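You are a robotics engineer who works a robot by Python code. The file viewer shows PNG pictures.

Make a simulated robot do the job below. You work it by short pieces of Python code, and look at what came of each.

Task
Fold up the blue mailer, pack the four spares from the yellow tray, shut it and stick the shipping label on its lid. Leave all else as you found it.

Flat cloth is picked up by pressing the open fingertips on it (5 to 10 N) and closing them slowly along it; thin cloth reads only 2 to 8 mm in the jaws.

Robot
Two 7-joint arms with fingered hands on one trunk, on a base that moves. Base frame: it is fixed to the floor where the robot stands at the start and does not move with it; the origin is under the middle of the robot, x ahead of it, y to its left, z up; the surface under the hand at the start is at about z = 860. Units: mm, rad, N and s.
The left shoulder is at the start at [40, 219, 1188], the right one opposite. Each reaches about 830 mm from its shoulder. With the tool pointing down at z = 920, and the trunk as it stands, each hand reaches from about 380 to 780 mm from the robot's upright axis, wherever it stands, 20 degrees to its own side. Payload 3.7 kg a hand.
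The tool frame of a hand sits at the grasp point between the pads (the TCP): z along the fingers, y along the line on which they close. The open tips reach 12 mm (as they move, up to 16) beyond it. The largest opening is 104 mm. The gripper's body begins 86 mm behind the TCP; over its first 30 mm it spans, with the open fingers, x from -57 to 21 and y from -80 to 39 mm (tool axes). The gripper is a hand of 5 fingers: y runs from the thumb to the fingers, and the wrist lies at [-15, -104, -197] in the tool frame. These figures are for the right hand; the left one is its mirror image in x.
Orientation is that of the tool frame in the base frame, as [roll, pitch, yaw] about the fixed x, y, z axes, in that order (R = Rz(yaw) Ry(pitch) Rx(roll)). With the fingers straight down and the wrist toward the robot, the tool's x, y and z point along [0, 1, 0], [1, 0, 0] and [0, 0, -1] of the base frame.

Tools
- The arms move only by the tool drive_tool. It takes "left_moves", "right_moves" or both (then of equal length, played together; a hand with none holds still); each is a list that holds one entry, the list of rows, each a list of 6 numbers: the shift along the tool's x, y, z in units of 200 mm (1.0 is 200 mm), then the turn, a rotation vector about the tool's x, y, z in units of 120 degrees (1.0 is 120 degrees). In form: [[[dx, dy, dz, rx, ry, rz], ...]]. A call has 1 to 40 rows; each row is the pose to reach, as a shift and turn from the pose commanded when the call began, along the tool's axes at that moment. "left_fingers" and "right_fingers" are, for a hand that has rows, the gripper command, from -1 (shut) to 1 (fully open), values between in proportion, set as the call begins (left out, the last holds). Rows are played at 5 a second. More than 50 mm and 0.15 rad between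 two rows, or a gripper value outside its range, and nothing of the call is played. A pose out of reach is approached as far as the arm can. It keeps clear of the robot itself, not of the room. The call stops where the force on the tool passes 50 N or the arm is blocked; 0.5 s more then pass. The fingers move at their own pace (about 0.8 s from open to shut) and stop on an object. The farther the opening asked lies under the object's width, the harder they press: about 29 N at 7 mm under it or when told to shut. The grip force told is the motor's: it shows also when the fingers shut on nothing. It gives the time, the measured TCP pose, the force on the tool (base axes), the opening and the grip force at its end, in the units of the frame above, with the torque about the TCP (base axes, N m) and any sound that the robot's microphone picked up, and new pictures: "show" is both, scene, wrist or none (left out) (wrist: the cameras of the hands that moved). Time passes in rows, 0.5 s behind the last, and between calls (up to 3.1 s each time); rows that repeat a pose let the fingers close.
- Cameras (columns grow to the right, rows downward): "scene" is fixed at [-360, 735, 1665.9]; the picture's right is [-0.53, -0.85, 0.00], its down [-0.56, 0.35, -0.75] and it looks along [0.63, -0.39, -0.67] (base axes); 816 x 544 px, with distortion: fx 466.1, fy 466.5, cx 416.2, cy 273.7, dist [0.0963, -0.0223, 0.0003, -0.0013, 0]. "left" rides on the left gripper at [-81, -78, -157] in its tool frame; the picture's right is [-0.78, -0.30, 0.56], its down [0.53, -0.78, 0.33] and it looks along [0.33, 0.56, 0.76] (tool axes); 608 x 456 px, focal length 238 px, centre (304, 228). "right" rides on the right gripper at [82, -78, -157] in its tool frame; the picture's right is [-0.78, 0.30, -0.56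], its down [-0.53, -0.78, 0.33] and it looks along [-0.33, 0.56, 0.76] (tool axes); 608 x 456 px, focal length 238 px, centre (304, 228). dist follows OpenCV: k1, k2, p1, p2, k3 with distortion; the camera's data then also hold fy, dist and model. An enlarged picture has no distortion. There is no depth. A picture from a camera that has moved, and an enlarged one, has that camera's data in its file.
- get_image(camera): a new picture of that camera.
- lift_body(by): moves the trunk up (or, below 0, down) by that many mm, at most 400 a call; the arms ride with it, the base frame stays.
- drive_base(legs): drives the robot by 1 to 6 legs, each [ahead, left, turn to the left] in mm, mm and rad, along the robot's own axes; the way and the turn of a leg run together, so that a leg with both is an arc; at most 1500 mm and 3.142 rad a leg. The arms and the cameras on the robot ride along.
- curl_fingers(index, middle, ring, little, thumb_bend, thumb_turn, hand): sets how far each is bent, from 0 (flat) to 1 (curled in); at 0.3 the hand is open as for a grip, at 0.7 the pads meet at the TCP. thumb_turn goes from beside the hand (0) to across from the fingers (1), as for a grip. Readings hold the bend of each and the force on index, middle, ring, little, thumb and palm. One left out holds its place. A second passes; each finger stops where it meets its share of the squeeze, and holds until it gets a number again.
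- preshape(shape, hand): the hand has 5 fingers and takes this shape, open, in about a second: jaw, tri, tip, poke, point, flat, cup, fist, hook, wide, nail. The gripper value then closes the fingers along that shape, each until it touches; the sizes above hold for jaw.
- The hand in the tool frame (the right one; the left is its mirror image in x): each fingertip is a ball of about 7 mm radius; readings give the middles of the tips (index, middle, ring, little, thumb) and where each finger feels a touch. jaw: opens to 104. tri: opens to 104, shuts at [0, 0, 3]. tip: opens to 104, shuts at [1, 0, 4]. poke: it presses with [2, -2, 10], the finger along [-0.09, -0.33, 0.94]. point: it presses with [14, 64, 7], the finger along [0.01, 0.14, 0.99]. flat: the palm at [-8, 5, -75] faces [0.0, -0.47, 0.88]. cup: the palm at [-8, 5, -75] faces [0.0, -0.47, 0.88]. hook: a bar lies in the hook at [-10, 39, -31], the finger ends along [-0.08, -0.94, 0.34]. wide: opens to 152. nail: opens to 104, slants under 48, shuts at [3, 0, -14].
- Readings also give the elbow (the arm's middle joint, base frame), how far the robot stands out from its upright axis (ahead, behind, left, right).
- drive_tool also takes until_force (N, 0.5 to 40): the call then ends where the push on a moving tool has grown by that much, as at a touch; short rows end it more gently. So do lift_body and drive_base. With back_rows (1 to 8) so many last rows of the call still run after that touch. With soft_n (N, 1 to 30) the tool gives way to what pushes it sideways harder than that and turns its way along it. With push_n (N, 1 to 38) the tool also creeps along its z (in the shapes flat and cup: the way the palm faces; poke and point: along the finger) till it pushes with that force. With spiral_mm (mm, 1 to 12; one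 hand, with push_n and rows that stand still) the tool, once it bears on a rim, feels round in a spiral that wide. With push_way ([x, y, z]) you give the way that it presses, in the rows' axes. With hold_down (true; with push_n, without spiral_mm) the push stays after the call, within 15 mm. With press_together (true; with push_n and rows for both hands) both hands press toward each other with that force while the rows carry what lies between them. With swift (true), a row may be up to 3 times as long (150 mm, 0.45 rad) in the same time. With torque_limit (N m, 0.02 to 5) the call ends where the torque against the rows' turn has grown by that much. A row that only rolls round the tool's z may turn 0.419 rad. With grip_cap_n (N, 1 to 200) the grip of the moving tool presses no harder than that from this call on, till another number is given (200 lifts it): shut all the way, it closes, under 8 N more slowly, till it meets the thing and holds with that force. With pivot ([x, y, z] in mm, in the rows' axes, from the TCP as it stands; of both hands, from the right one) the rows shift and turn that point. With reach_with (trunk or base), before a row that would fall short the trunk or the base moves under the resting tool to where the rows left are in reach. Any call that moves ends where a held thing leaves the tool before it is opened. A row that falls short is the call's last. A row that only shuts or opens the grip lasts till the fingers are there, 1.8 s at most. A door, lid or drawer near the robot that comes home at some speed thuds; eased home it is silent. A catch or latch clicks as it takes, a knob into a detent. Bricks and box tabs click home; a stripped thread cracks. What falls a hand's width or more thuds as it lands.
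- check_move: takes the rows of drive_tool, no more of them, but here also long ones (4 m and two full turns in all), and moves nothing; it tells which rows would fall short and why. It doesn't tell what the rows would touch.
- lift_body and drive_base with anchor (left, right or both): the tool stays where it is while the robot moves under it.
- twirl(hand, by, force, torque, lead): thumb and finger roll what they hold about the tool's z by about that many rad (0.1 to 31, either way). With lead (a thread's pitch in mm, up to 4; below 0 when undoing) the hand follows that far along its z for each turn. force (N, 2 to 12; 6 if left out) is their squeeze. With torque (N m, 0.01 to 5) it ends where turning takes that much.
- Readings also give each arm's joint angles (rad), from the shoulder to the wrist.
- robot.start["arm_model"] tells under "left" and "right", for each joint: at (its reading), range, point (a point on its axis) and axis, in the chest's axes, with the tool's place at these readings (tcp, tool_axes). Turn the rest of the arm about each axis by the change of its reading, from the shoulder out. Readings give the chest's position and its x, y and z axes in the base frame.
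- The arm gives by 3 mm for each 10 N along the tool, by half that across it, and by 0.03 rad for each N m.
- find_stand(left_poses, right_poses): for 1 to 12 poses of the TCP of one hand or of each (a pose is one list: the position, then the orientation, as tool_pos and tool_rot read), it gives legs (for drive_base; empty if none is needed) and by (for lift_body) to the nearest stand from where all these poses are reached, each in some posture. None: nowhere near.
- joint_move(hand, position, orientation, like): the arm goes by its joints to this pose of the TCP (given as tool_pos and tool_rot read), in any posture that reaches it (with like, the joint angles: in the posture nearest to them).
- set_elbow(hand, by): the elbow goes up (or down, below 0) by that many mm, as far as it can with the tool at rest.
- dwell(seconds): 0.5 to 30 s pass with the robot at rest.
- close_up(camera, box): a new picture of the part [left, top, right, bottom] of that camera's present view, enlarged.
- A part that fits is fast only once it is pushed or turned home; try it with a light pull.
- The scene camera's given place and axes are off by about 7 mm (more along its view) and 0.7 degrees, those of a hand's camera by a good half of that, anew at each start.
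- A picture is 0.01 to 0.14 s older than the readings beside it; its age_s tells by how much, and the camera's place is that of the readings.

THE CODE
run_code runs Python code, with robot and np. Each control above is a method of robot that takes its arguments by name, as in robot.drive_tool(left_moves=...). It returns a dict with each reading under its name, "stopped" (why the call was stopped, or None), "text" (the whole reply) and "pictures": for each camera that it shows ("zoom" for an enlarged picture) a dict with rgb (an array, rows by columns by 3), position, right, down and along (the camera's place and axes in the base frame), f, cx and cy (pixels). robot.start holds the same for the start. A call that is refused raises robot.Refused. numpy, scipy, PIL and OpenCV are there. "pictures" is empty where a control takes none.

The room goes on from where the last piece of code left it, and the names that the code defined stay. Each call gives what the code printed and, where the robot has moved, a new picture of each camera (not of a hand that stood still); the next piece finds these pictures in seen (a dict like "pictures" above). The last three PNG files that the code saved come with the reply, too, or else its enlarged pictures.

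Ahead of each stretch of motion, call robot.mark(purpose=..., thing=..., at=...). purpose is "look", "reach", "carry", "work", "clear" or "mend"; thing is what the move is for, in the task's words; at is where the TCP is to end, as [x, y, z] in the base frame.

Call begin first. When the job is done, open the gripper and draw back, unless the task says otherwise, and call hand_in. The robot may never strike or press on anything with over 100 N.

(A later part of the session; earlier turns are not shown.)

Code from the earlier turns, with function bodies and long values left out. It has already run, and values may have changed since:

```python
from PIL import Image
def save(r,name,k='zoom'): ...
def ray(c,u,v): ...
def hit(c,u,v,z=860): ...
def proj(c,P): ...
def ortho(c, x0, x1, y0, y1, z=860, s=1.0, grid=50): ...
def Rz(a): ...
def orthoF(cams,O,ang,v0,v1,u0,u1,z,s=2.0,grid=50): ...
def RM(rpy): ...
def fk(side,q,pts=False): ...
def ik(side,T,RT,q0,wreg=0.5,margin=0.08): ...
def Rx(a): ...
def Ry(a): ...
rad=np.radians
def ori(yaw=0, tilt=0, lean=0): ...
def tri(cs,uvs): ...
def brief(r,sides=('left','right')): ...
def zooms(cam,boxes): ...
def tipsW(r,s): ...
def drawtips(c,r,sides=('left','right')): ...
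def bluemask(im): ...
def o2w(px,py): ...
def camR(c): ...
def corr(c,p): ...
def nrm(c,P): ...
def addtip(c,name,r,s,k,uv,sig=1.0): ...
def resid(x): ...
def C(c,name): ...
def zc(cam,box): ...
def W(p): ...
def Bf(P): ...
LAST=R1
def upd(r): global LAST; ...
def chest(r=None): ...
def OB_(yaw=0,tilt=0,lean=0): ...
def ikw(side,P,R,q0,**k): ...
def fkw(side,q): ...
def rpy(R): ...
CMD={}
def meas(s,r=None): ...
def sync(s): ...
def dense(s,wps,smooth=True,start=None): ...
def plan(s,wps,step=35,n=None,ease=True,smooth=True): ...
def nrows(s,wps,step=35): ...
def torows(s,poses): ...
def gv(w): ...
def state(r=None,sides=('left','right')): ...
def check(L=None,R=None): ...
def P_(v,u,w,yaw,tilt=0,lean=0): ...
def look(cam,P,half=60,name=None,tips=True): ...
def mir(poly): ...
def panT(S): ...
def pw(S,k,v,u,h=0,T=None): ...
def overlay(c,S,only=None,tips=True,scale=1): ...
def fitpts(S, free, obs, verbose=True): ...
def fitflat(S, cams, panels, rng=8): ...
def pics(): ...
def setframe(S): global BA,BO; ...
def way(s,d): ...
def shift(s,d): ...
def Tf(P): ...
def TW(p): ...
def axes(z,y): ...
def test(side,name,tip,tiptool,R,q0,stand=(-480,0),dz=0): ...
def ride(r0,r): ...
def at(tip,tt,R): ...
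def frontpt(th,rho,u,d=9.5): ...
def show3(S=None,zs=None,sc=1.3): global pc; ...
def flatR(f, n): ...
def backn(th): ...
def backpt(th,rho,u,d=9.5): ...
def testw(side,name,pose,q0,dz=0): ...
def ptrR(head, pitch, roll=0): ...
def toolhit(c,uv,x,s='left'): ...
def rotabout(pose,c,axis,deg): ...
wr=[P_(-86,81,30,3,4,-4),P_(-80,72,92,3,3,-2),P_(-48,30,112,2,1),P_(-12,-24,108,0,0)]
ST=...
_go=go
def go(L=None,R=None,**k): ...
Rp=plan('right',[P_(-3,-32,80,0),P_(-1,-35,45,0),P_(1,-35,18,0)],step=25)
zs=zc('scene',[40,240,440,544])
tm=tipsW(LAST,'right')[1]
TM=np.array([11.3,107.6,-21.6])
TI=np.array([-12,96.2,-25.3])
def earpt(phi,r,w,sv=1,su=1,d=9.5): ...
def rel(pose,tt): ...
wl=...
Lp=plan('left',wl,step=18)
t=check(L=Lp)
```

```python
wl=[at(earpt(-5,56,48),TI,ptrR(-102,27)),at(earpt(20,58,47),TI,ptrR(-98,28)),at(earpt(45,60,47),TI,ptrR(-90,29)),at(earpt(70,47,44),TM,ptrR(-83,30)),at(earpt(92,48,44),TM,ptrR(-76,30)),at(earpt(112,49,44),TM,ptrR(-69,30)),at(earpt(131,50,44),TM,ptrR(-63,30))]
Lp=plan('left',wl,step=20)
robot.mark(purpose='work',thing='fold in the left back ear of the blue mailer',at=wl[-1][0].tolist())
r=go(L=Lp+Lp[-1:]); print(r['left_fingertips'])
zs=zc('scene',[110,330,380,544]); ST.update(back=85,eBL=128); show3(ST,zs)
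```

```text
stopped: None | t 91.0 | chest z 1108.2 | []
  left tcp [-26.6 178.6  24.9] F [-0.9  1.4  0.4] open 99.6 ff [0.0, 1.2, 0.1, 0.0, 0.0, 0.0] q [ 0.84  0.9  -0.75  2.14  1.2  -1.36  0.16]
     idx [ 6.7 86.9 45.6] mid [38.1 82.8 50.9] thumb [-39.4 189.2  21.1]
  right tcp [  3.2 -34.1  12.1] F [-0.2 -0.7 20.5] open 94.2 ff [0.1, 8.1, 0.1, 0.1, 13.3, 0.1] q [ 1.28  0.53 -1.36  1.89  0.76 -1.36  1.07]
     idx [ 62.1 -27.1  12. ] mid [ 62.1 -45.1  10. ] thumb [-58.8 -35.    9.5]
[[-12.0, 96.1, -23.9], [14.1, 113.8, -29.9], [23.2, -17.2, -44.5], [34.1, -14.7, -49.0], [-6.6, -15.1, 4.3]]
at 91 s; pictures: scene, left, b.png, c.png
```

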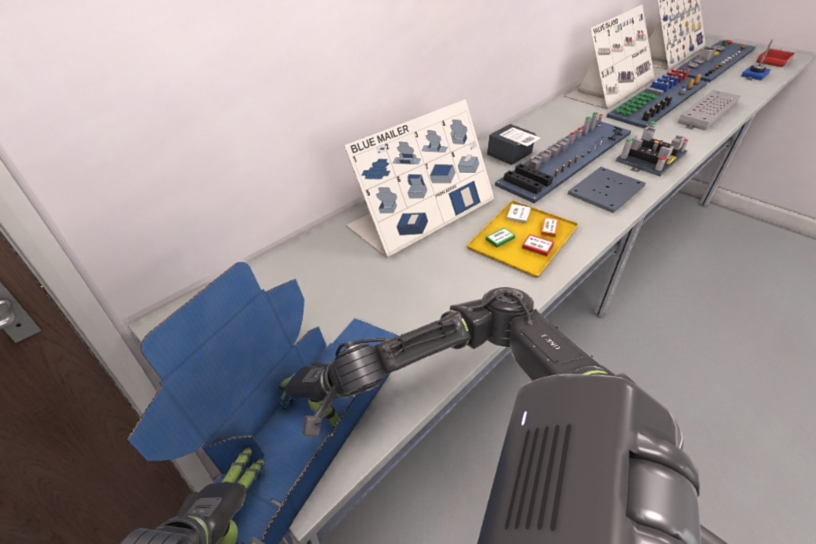

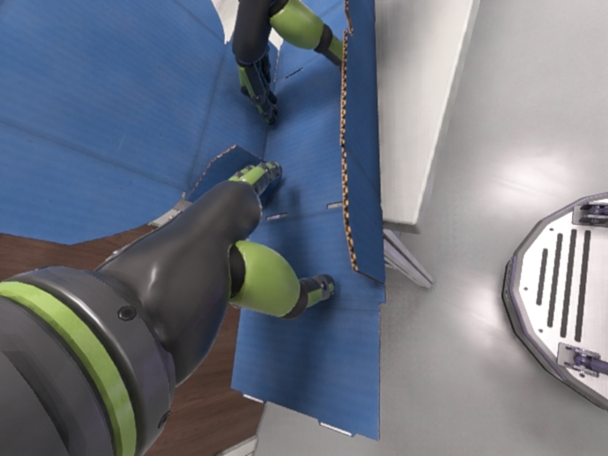

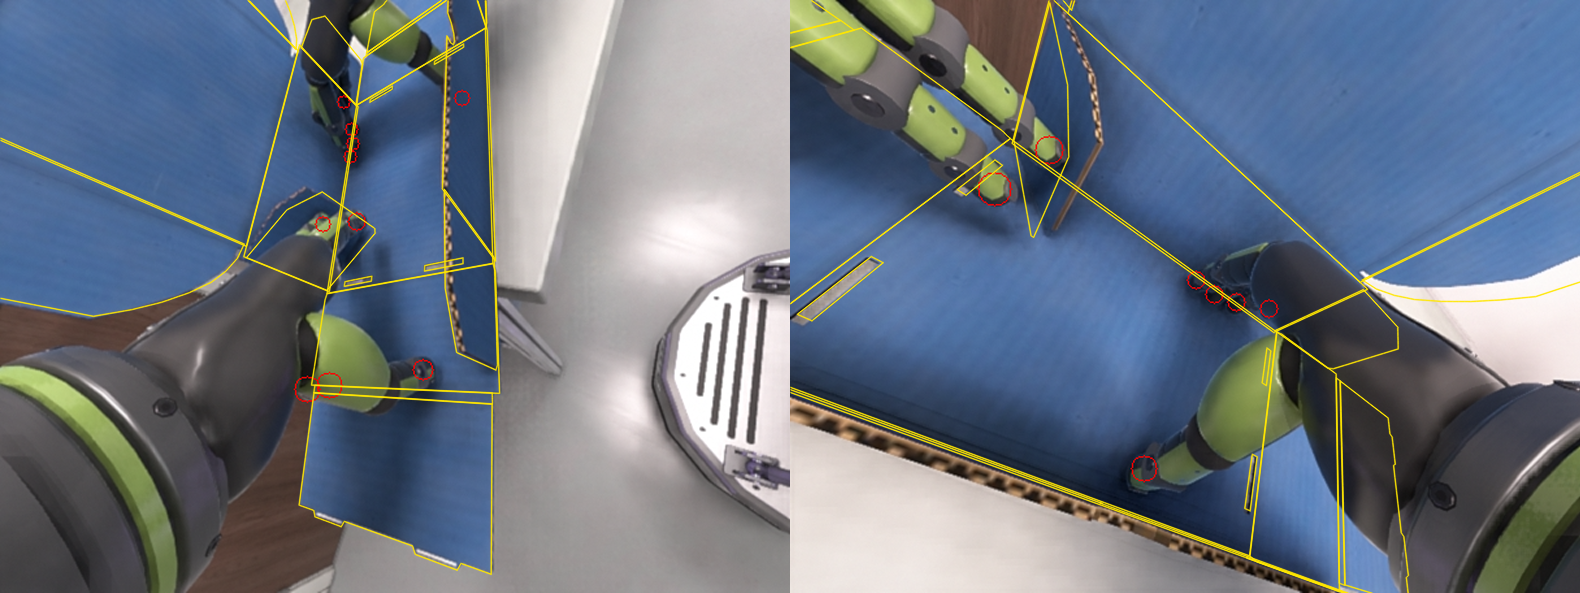

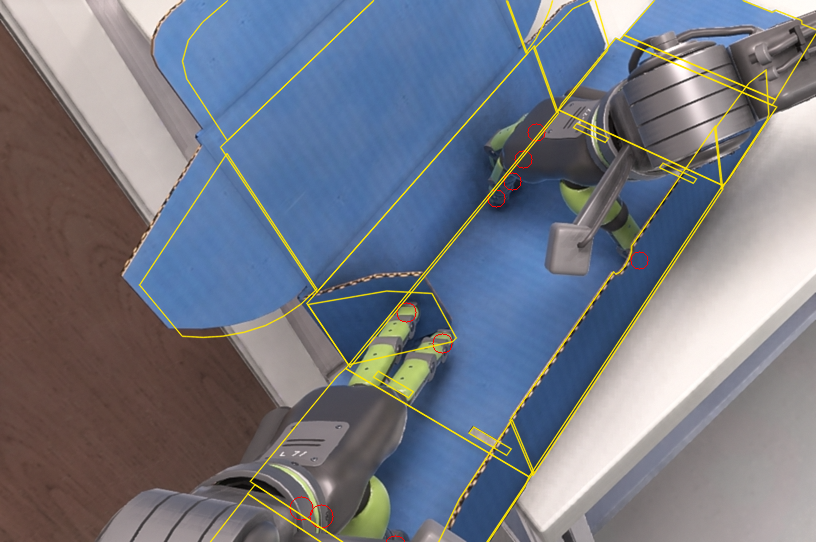

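```python
wl=[at(earpt(105,50,46),TM,ptrR(-70,30)),at((18,140,46),TM,ptrR(-78,30)),at((-20,196,46),TM,ptrR(-82,29)),at((-70,208,45),TM,ptrR(-80,29)),at((-95,196,44),TM,ptrR(-78,29)),at((-94,174,43),TM,ptrR(-76,29))]
robot.mark(purpose='reach',thing='left front ear of the blue mailer',at=wl[-1][0].tolist())
Lp=plan('left',wl,step=26); t=check(L=Lp)
if 'every row' in t:
    r=go(L=Lp); print(r['left_fingertips'])
    zs=zc('scene',[110,330,380,544]); ST.update(back=85,eBL=90); show3(ST,zs)
```

```text
every row is in reach
left fingertips at the last pose, as now bent (base frame): [[-66.0, 763.0, 906.0], [-40.0, 769.0, 905.0], [-120.0, 868.0, 927.0], [-111.0, 874.0, 932.0], [-140.0, 847.0, 879.0]]
stopped: None | t 94.4 | chest z 1107.7 | []
  left tcp [-132.1  275.2   23.6] F [-0.8 -0.2  0.1] open 99.6 ff [0.0, 0.0, 0.0, 0.0, 0.0, 0.1] q [ 0.42  1.55 -0.53  2.46  1.59 -0.9  -0.2 ]
     idx [-120.6  178.7   46. ] mid [-97.3 173.8  41.7] thumb [-142.2  288.4   19.5]
  right tcp [  2.1 -33.7  11.6] F [-1.2 -1.8 21.6] open 92.3 ff [0.0, 7.1, 0.0, 0.1, 14.3, 0.0] q [ 1.28  0.53 -1.36  1.89  0.76 -1.36  1.07]
     idx [ 61.  -26.9  11.4] mid [ 61.  -44.9   9.4] thumb [-59.  -33.6   9.4]
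[[-12.0, 96.1, -23.9], [9.4, 106.5, -19.6], [23.2, -17.2, -44.5], [34.1, -14.7, -49.0], [-6.6, -15.1, 4.3]]
at 95 s; pictures: scene, left, b.png, c.png
```

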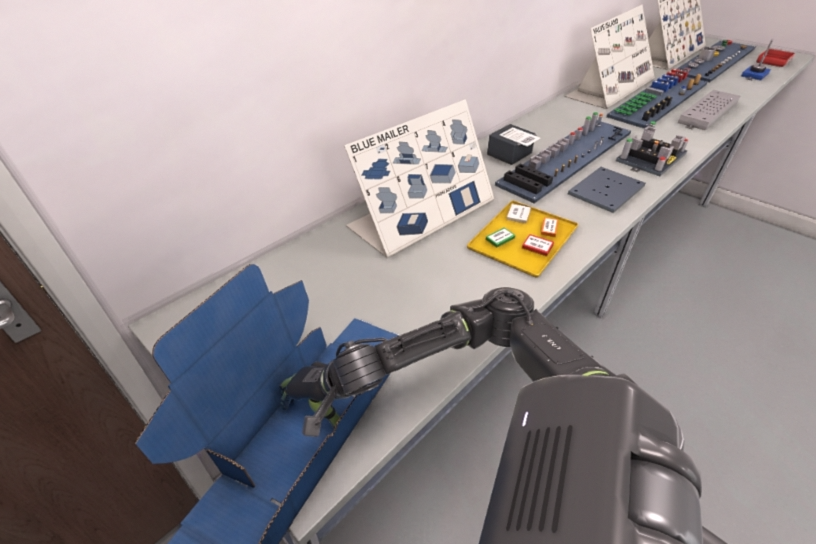

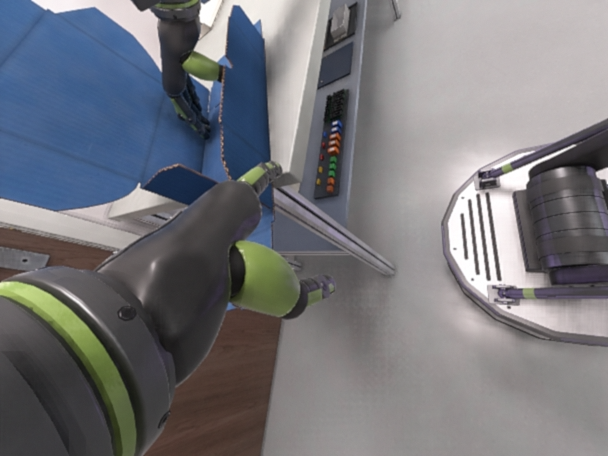

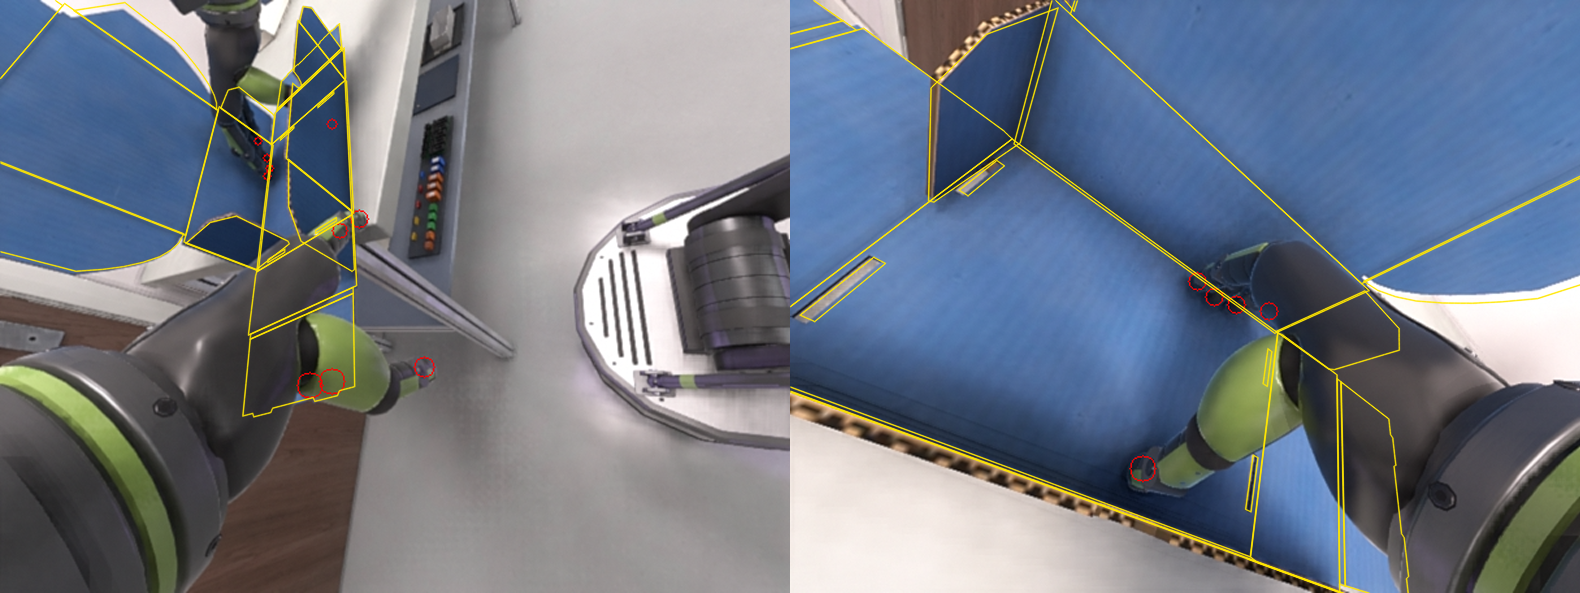

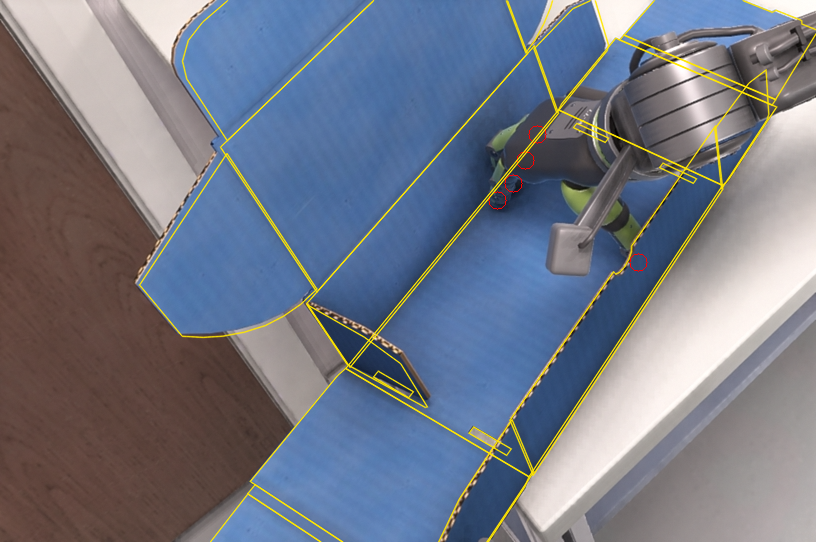

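```python
def earang(p,sv=1,su=1,tts=None):
    o=[]
    for tt in tts or (TI,TM):
        q=rel(p,tt)[:2]*[sv,su]-[76.3,114.5]; rr=np.linalg.norm(q); o.append((round(rr),round(np.degrees(np.arctan2(-q[0],q[1])+np.arcsin(9.5/rr)))))
    return o
TM=np.array([10.5,107,-20.5])
wl=[at(earpt(ph,r_,w,-1),TM,ptrR(hd,30)) for ph,r_,w,hd in ((2,59,41,-77),(25,60,40,-80),(50,61,40,-86),(75,62,41,-94),(95,63,42,-101),(114,63,43,-107),(130,63,43,-111))]
for p in wl: print(earang(p,-1))
Lp=plan('left',wl,step=20); t=check(L=Lp)
if 'every row' in t:
    robot.mark(purpose='work',thing='fold in the left front ear of the blue mailer',at=wl[-1][0].tolist())
    r=go(L=Lp+Lp[-1:]); print(r['left_fingertips'])
    zs=zc('scene',[110,330,380,544]); ST.update(eFL=130); show3(ST,zs)
```

```text
[(72, -19), (60, 2)]
[(65, 2), (61, 25)]
[(58, 27), (62, 50)]
[(52, 54), (63, 75)]
[(47, 78), (64, 95)]
[(43, 103), (64, 114)]
[(40, 126), (64, 130)]
every row is in reach
left fingertips at the last pose, as now bent (base frame): [[44.0, 735.0, 907.0], [68.0, 728.0, 904.0], [60.0, 852.0, 931.0], [71.0, 852.0, 936.0], [31.0, 847.0, 883.0]]
stopped: None | t 100.1 | chest z 1107.0 | []
  left tcp [  7.4 184.3  26.8] F [ 0.8  0.2 -0.5] open 99.6 ff [0.0, 0.7, 0.0, 0.0, 0.0, 0.0] q [ 0.97  0.73 -0.74  1.66  1.64 -1.62 -0.9 ]
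     idx [-38.4  98.   47.2] mid [-21.1  82.1  40.8] thumb [  6.7 200.9  23. ]
  right tcp [  2.7 -33.7  11.5] F [-2.5 -0.7 22.1] open 92.1 ff [0.0, 8.3, 0.0, 0.0, 13.6, 0.0] q [ 1.28  0.53 -1.36  1.89  0.76 -1.36  1.07]
     idx [ 61.6 -26.7  11.2] mid [ 61.6 -44.7   9.2] thumb [-58.3 -33.7   9.4]
[[-12.0, 96.1, -23.9], [9.8, 105.0, -17.8], [23.2, -17.2, -44.5], [34.1, -14.7, -49.0], [-6.6, -15.1, 4.3]]
at 100 s; pictures: scene, left, b.png, c.png
```

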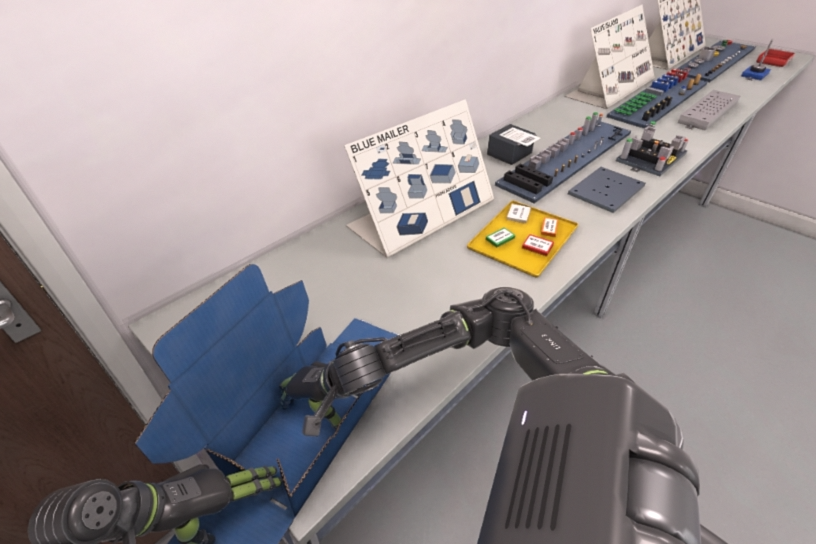

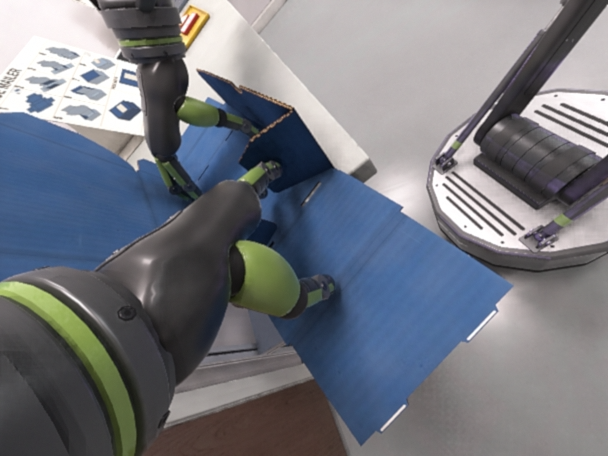

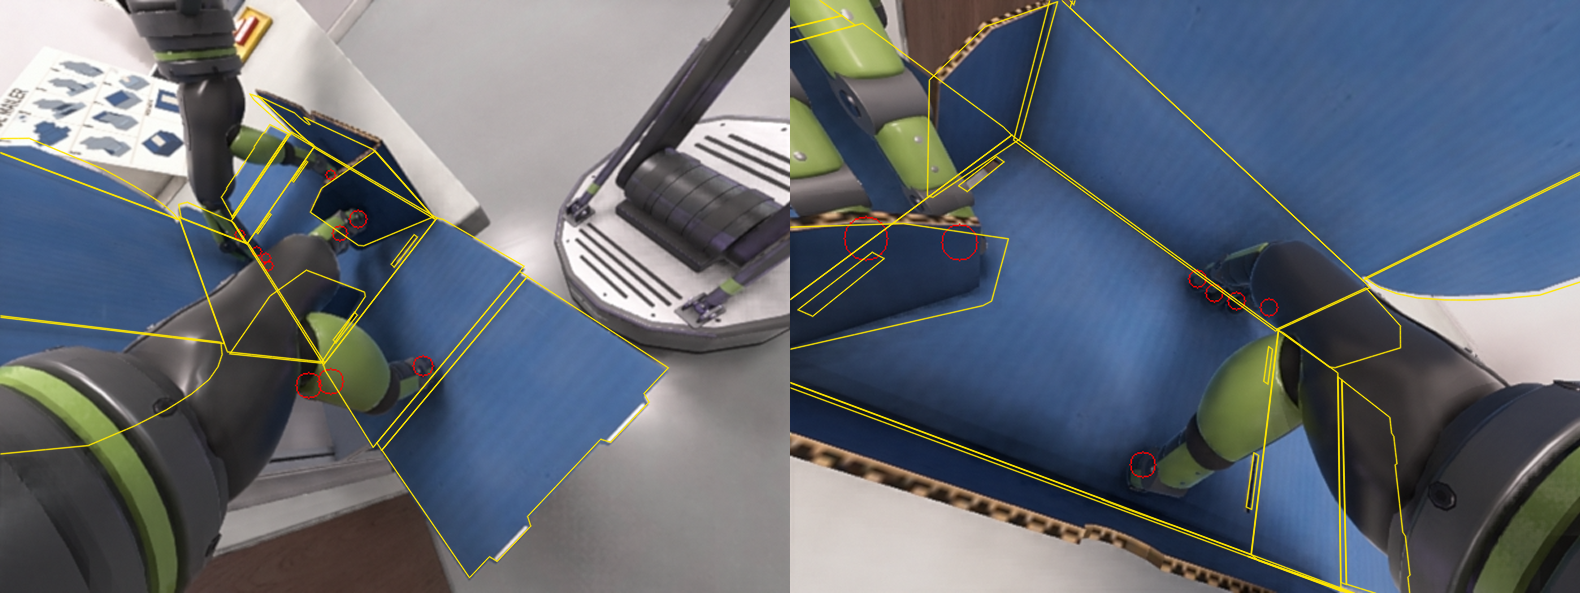

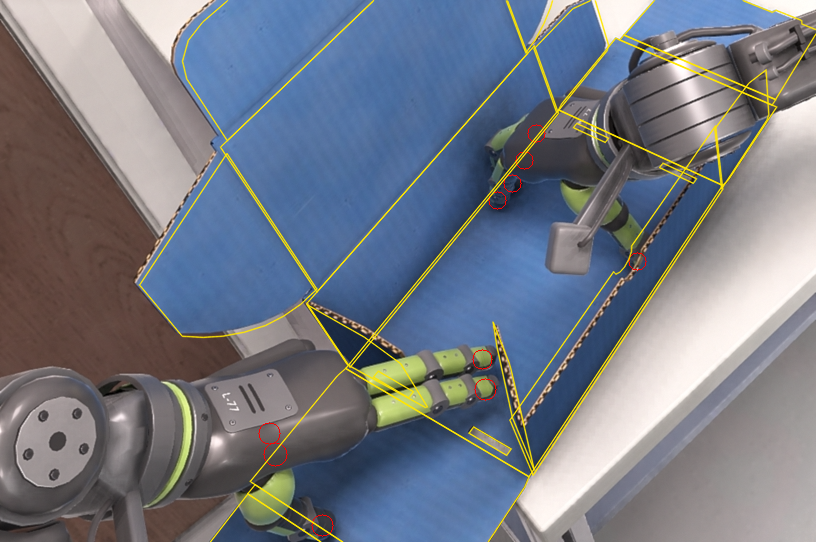

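```python
a=[at(earpt(134,63,43,-1),TM,ptrR(-111,30)),at(earpt(137,63,43,-1),TM,ptrR(-111,30))]
c0=CMD['left']; CMD['left']=a[-1]
b=plan('left',[at(earpt(110,62,46,-1),TM,ptrR(-107,29)),at((-16,145,56),TM,ptrR(-100,27)),at((-8,190,75),TM,ptrR(-95,22))],step=28); CMD['left']=c0
r=go(L=a+b)
TF=np.array([11,38.,3.5])
robot.mark(purpose='reach',thing='left side wall of the blue mailer',at=at((0,298,-14),TF,OB_(-88,70))[0].tolist())
wl=[at((-2,288,62),TF,OB_(-90,28)),at((0,312,28),TF,OB_(-88,52)),at((0,308,-14),TF,OB_(-88,68))]
Lp=plan('left',wl,step=36); t=check(L=Lp)
if 'every row' in t:
    r=go(L=Lp,lw=62); print(r['left_fingertips'],r['left_shape'])
zs=zc('scene',[110,330,380,544]); ST.update(eFL=90,eBL=92); show3(ST,zs)
```

```text
stopped: None | t 104.4 | chest z 1105.8 | []
  left tcp [ -7.3 295.2  43.7] F [-0.3  0.8  0.1] open 100.7 ff [0.1, 0.0, 0.1, 0.0, 0.0, 0.0] q [ 0.66  1.15 -0.48  1.83  1.89 -1.39 -0.9 ]
     idx [-27.6 202.5  79. ] mid [ -5.8 190.3  74.7] thumb [-12.6 310.3  37.8]
  right tcp [  2.3 -33.4  11.4] F [-1.9 -1.4 20.9] open 92.0 ff [0.0, 6.8, 0.0, 0.0, 15.3, 0.1] q [ 1.28  0.53 -1.36  1.89  0.76 -1.36  1.07]
     idx [ 61.2 -26.5  11. ] mid [ 60.9 -43.5  10.4] thumb [-58.8 -33.3   9.5]
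every row is in reach
left fingertips at the last pose, as now bent (base frame): [[-52.0, 924.0, 910.0], [-28.0, 929.0, 917.0], [-55.0, 994.0, 813.0], [-48.0, 1003.0, 816.0], [-55.0, 940.0, 796.0]]
stopped: None | t 107.6 | chest z 1108.7 | []
  left tcp [-14.9 324.8 -48.8] F [ 0.1 -0.6  0.4] open 60.9 ff [0.0, 0.0, 0.1, 0.1, 0.0, 0.0] q [ 0.07  0.69  0.04  1.16  2.53 -1.62 -1.78]
     idx [-19.9 307.2 -14.6] mid [ -3.1 306.8 -15.3] thumb [-15.8 336.6 -86.7]
  right tcp [  2.  -33.5  11.7] F [-1.6 -0.8 21.5] open 92.3 ff [0.0, 7.9, 0.0, 0.0, 13.8, 0.0] q [ 1.28  0.53 -1.36  1.89  0.76 -1.36  1.07]
     idx [ 60.9 -26.5  11.3] mid [ 61.4 -43.4   9.9] thumb [-58.  -33.5   9.6]
[[-5.8, 38.2, 3.4], [11.0, 38.0, 4.6], [26.9, 38.1, -0.4], [43.4, 39.2, -12.2], [-0.4, -39.6, 3.2]] jaw
at 108 s; pictures: scene, left, b.png, c.png
```

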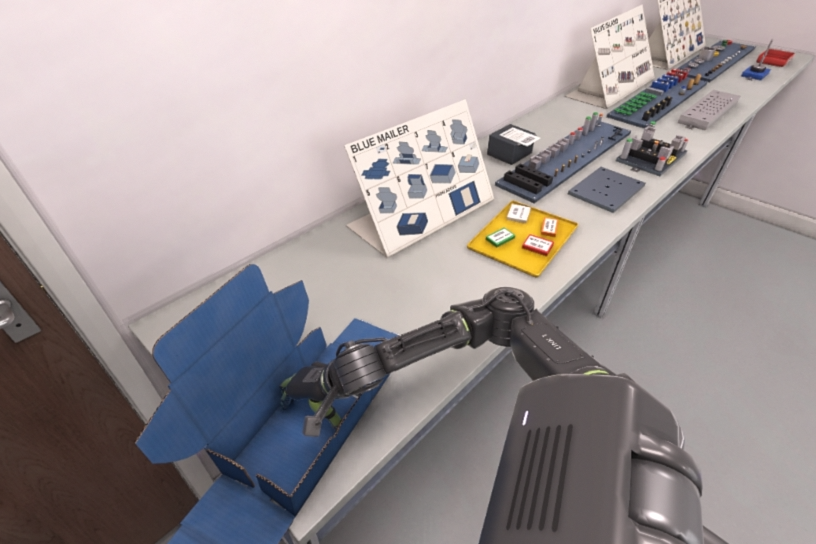

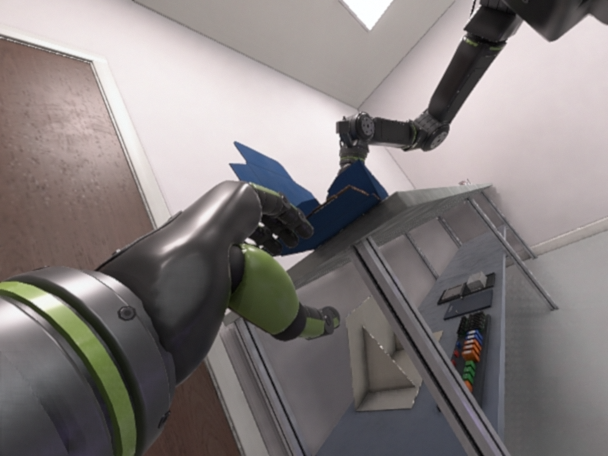

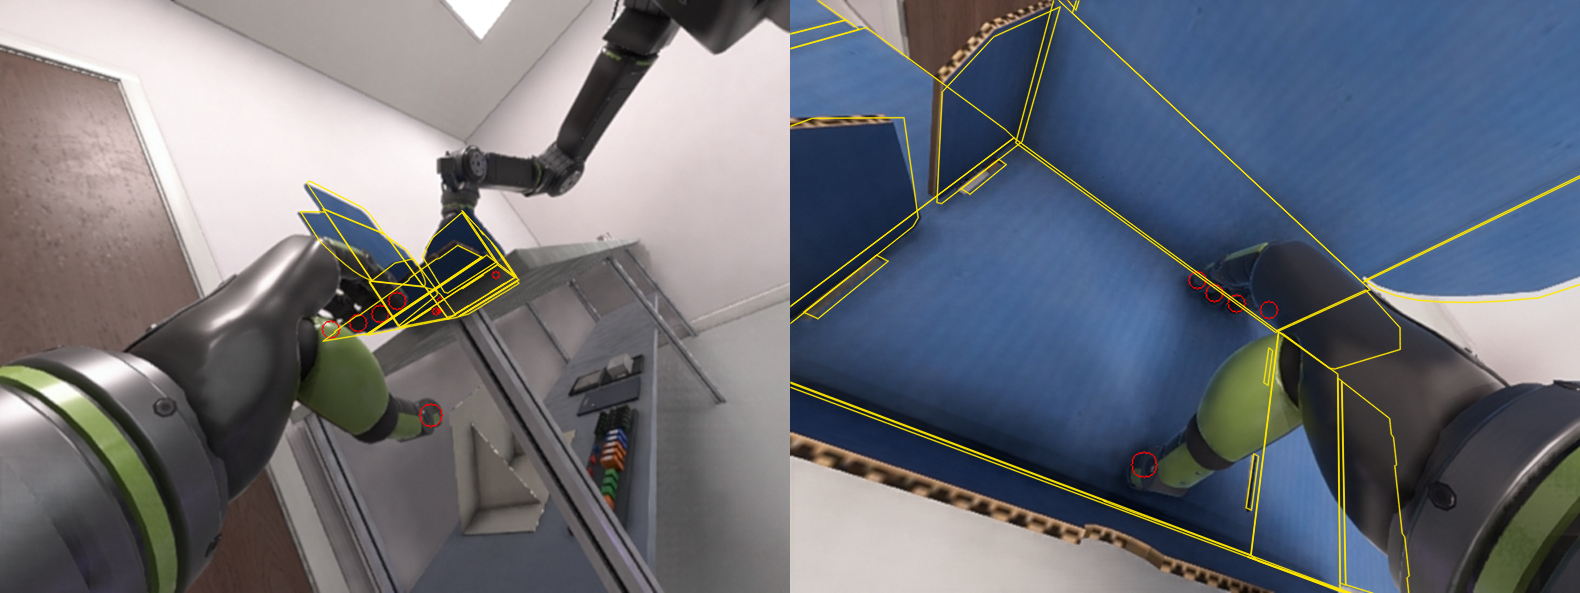

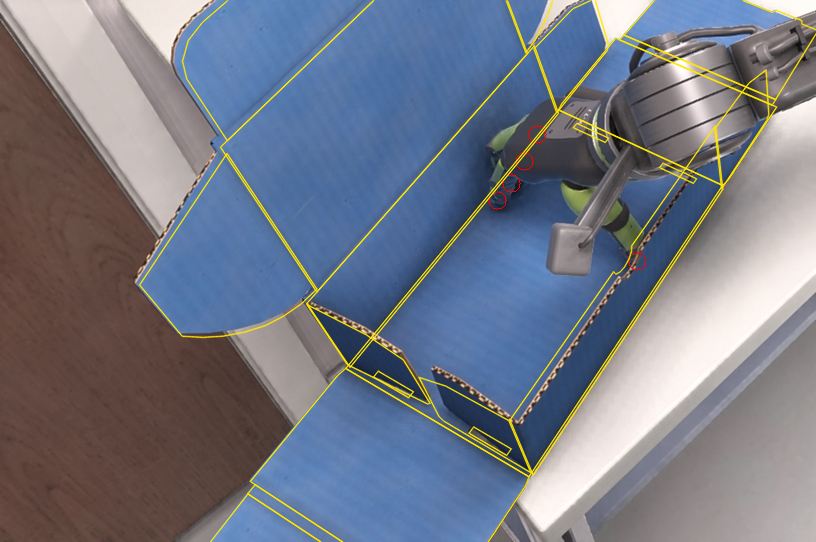

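```python
zs=zc('scene',[185,420,320,530]); zr_=zc('right',[0,0,260,195])
s_=dict(ST); s_.update(front=85,eFL=98,back=84.5)
Image.fromarray(overlay(zs,s_)).save('a.png'); Image.fromarray(overlay(zr_,s_,scale=1.4)).save('b.png')
```

```text
at 110 s; pictures: a.png, b.png
```

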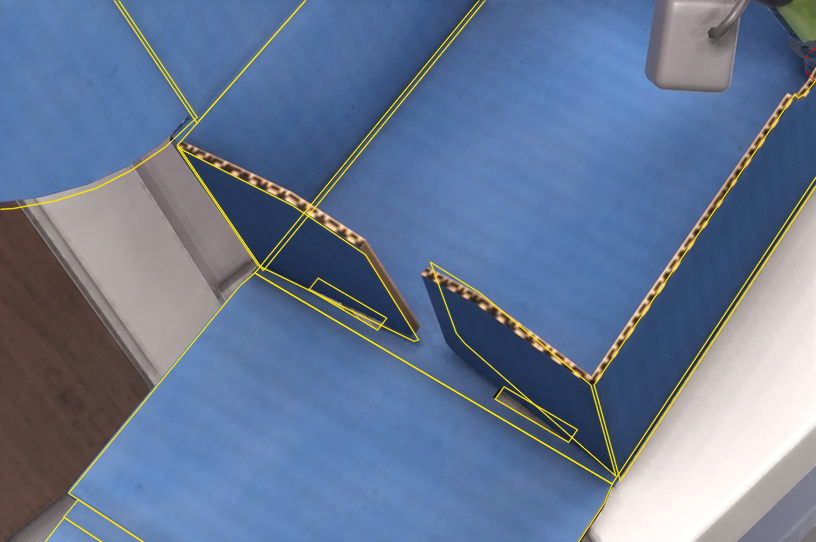

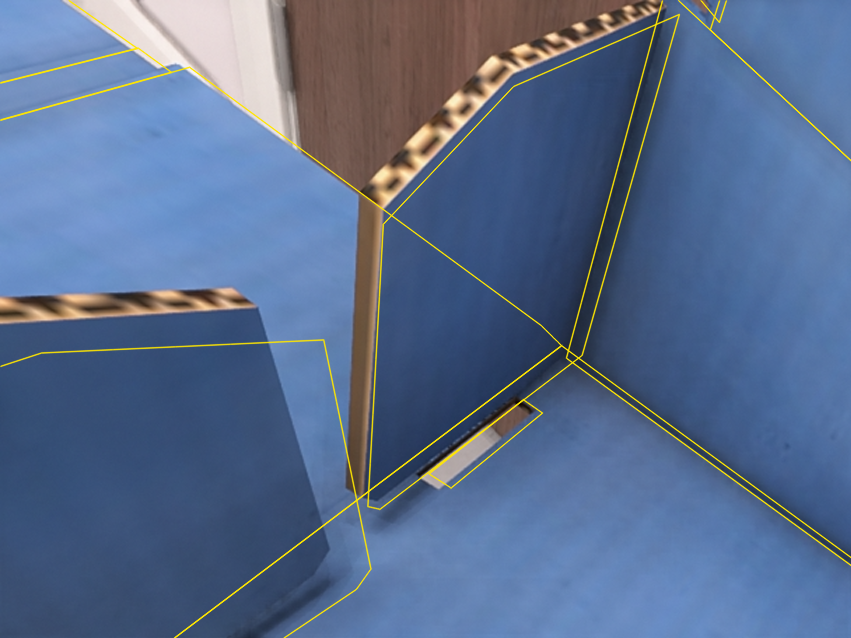

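```python
ST.update(front=85,eFL=94,back=84.5,eBL=92)
TF=np.array([11,38.,4.])
def sidept(th,rho,su=1,d=9.5,v=0):
    t=rad(th); return (v,su*(118+rho*np.cos(t)+d*np.sin(t)),1.3+rho*np.sin(t)-d*np.cos(t))
def toppt(ps,r,su=1,d=9.5,v=0):
    p=rad(ps); h=118 if ps<=90 else 112; r=r if ps<=90 else r-6
    return (v,su*(h-r*np.sin(p)+d*np.cos(p)),82.9+r*np.cos(p)+d*np.sin(p))
wl=[at((0,290,-24),TF,OB_(-88,70)),at((0,268,-22),TF,OB_(-89,70))]+[at(sidept(th,rho),TF,OB_(-90,ti)) for th,rho,ti in ((3,147,70),(18,146,68),(35,146,63),(55,146,56),(73,146,48),(90,146,41))]
Lp=plan('left',wl,step=24); t=check(L=Lp); print(len(Lp))
if 'every row' in t:
    robot.mark(purpose='work',thing='raise the left side wall of the blue mailer',at=wl[-1][0].tolist())
    r=go(L=Lp+Lp[-1:]); print(r['left_fingertips'])
    zs=zc('scene',[110,330,380,544]); ST.update(outL=90); show3(ST,zs)
```

```text
every row is in reach
left fingertips at the last pose, as now bent (base frame): [[49.0, 770.0, 1008.0], [64.0, 779.0, 1008.0], [77.0, 789.0, 1011.0], [87.0, 803.0, 1021.0], [25.0, 824.0, 958.0]]
15
stopped: None | t 115.5 | chest z 1108.3 | []
  left tcp [-10.7 158.5 125.7] F [-0.1  0.3  0.1] open 61.3 ff [0.2, 0.6, 0.1, 0.0, 0.1, 0.0] q [ 0.55  0.88 -0.31  1.9   2.04 -1.03 -0.84]
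     idx [-16.5 127.4 148.2] mid [  0.3 126.7 147.1] thumb [-11.  186.3  97.3]
  right tcp [  2.3 -33.5  11.6] F [-2.6 -1.5 22.7] open 92.0 ff [0.0, 7.8, 0.0, 0.0, 13.9, 0.0] q [ 1.28  0.53 -1.36  1.89  0.76 -1.36  1.07]
     idx [ 61.2 -26.5  11.2] mid [ 61.6 -43.4   9.8] thumb [-57.8 -33.5   9.5]
[[-5.8, 38.2, 3.4], [11.0, 38.0, 4.6], [26.9, 38.1, -0.4], [43.4, 39.2, -12.2], [-0.4, -39.6, 3.2]]
at 116 s; pictures: scene, left, b.png, c.png
```

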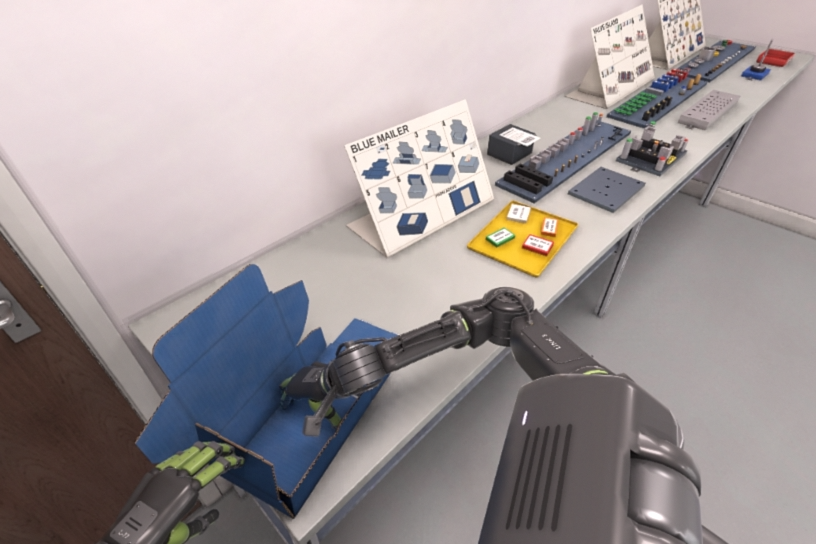

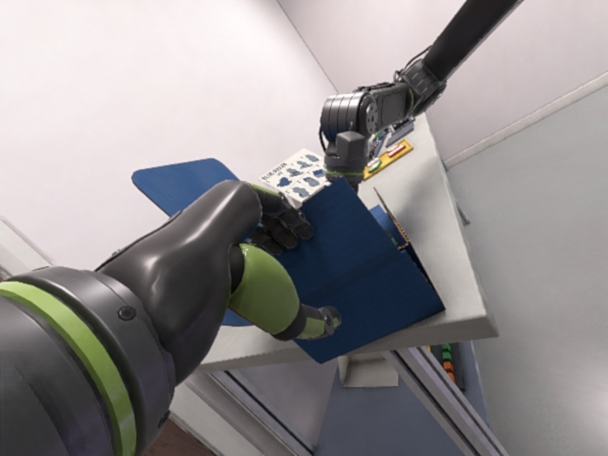

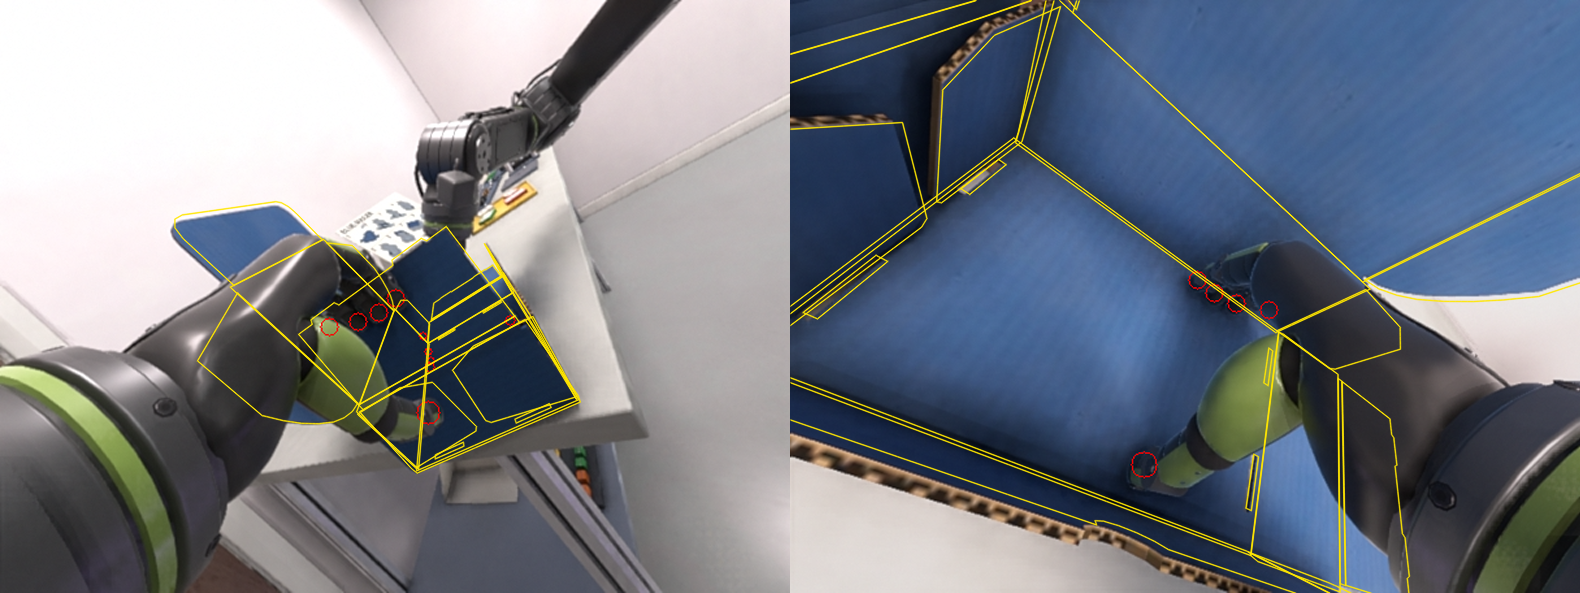

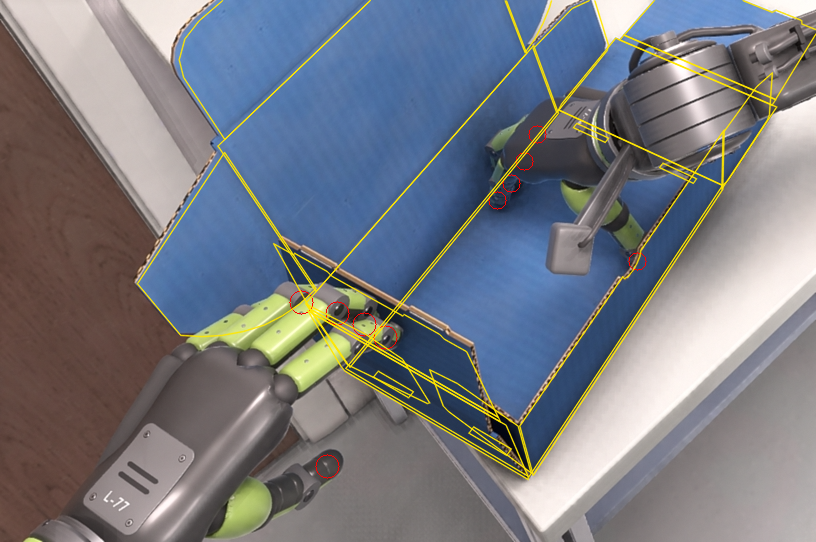

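```python
wl=[at(toppt(ps,r_),TF,OB_(-90,ti)) for ps,r_,ti in ((18,64,35),(38,64,29),(58,63,23),(76,62,18),(90,62,15))]
for p in wl: print(np.round(rel(p,TF)),np.round(rel(p,(0,-39.5,3))))
Lp=plan('left',wl,step=18); t=check(L=Lp); print(len(Lp))
if 'every row' in t:
    robot.mark(purpose='work',thing='roll the left side wall of the blue mailer over the ears',at=wl[-1][0].tolist())
    r=go(L=Lp+Lp[-1:]); print(r['left_fingertips'])
    zs=zc('scene',[110,330,380,544]); ST.update(outL=90,strL=45,inL=45); show3(ST,zs)
```

```text
[ -0. 107. 147.] [-11. 171. 103.]
[ -0.  86. 139.] [-11. 154. 102.]
[  0.  70. 124.] [-11. 141.  95.]
[  0.  60. 107.] [-11. 134.  84.]
[-0. 56. 92.] [-11. 131.  73.]
every row is in reach
left fingertips at the last pose, as now bent (base frame): [[86.0, 709.0, 952.0], [100.0, 718.0, 952.0], [114.0, 727.0, 956.0], [127.0, 736.0, 968.0], [53.0, 776.0, 934.0]]
11
stopped: None | t 120.5 | chest z 1106.3 | []
  left tcp [-9.3 93.5 88.7] F [-0.1  1.1  1.9] open 61.5 ff [0.1, 1.6, 0.1, 0.0, 0.0, 0.1] q [ 0.98  0.72 -0.74  1.86  1.59 -1.22 -0.41]
     idx [-15.4  55.8  95.3] mid [ 3.  55.4 94.7] thumb [ -9.5 131.   75.3]
  right tcp [  2.4 -33.9  11.5] F [-3.7 -1.7 20.9] open 91.6 ff [0.1, 9.1, 0.1, 0.0, 12.2, 0.1] q [ 1.28  0.53 -1.36  1.89  0.77 -1.36  1.07]
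     idx [ 61.3 -27.   11. ] mid [ 61.1 -44.3  10.6] thumb [-57.8 -33.7   9. ]
[[-5.8, 38.2, 3.4], [12.6, 38.3, 4.1], [26.9, 38.1, -0.4], [43.4, 39.2, -12.2], [-0.4, -39.6, 3.2]]
at 121 s; pictures: scene, left, b.png, c.png
```

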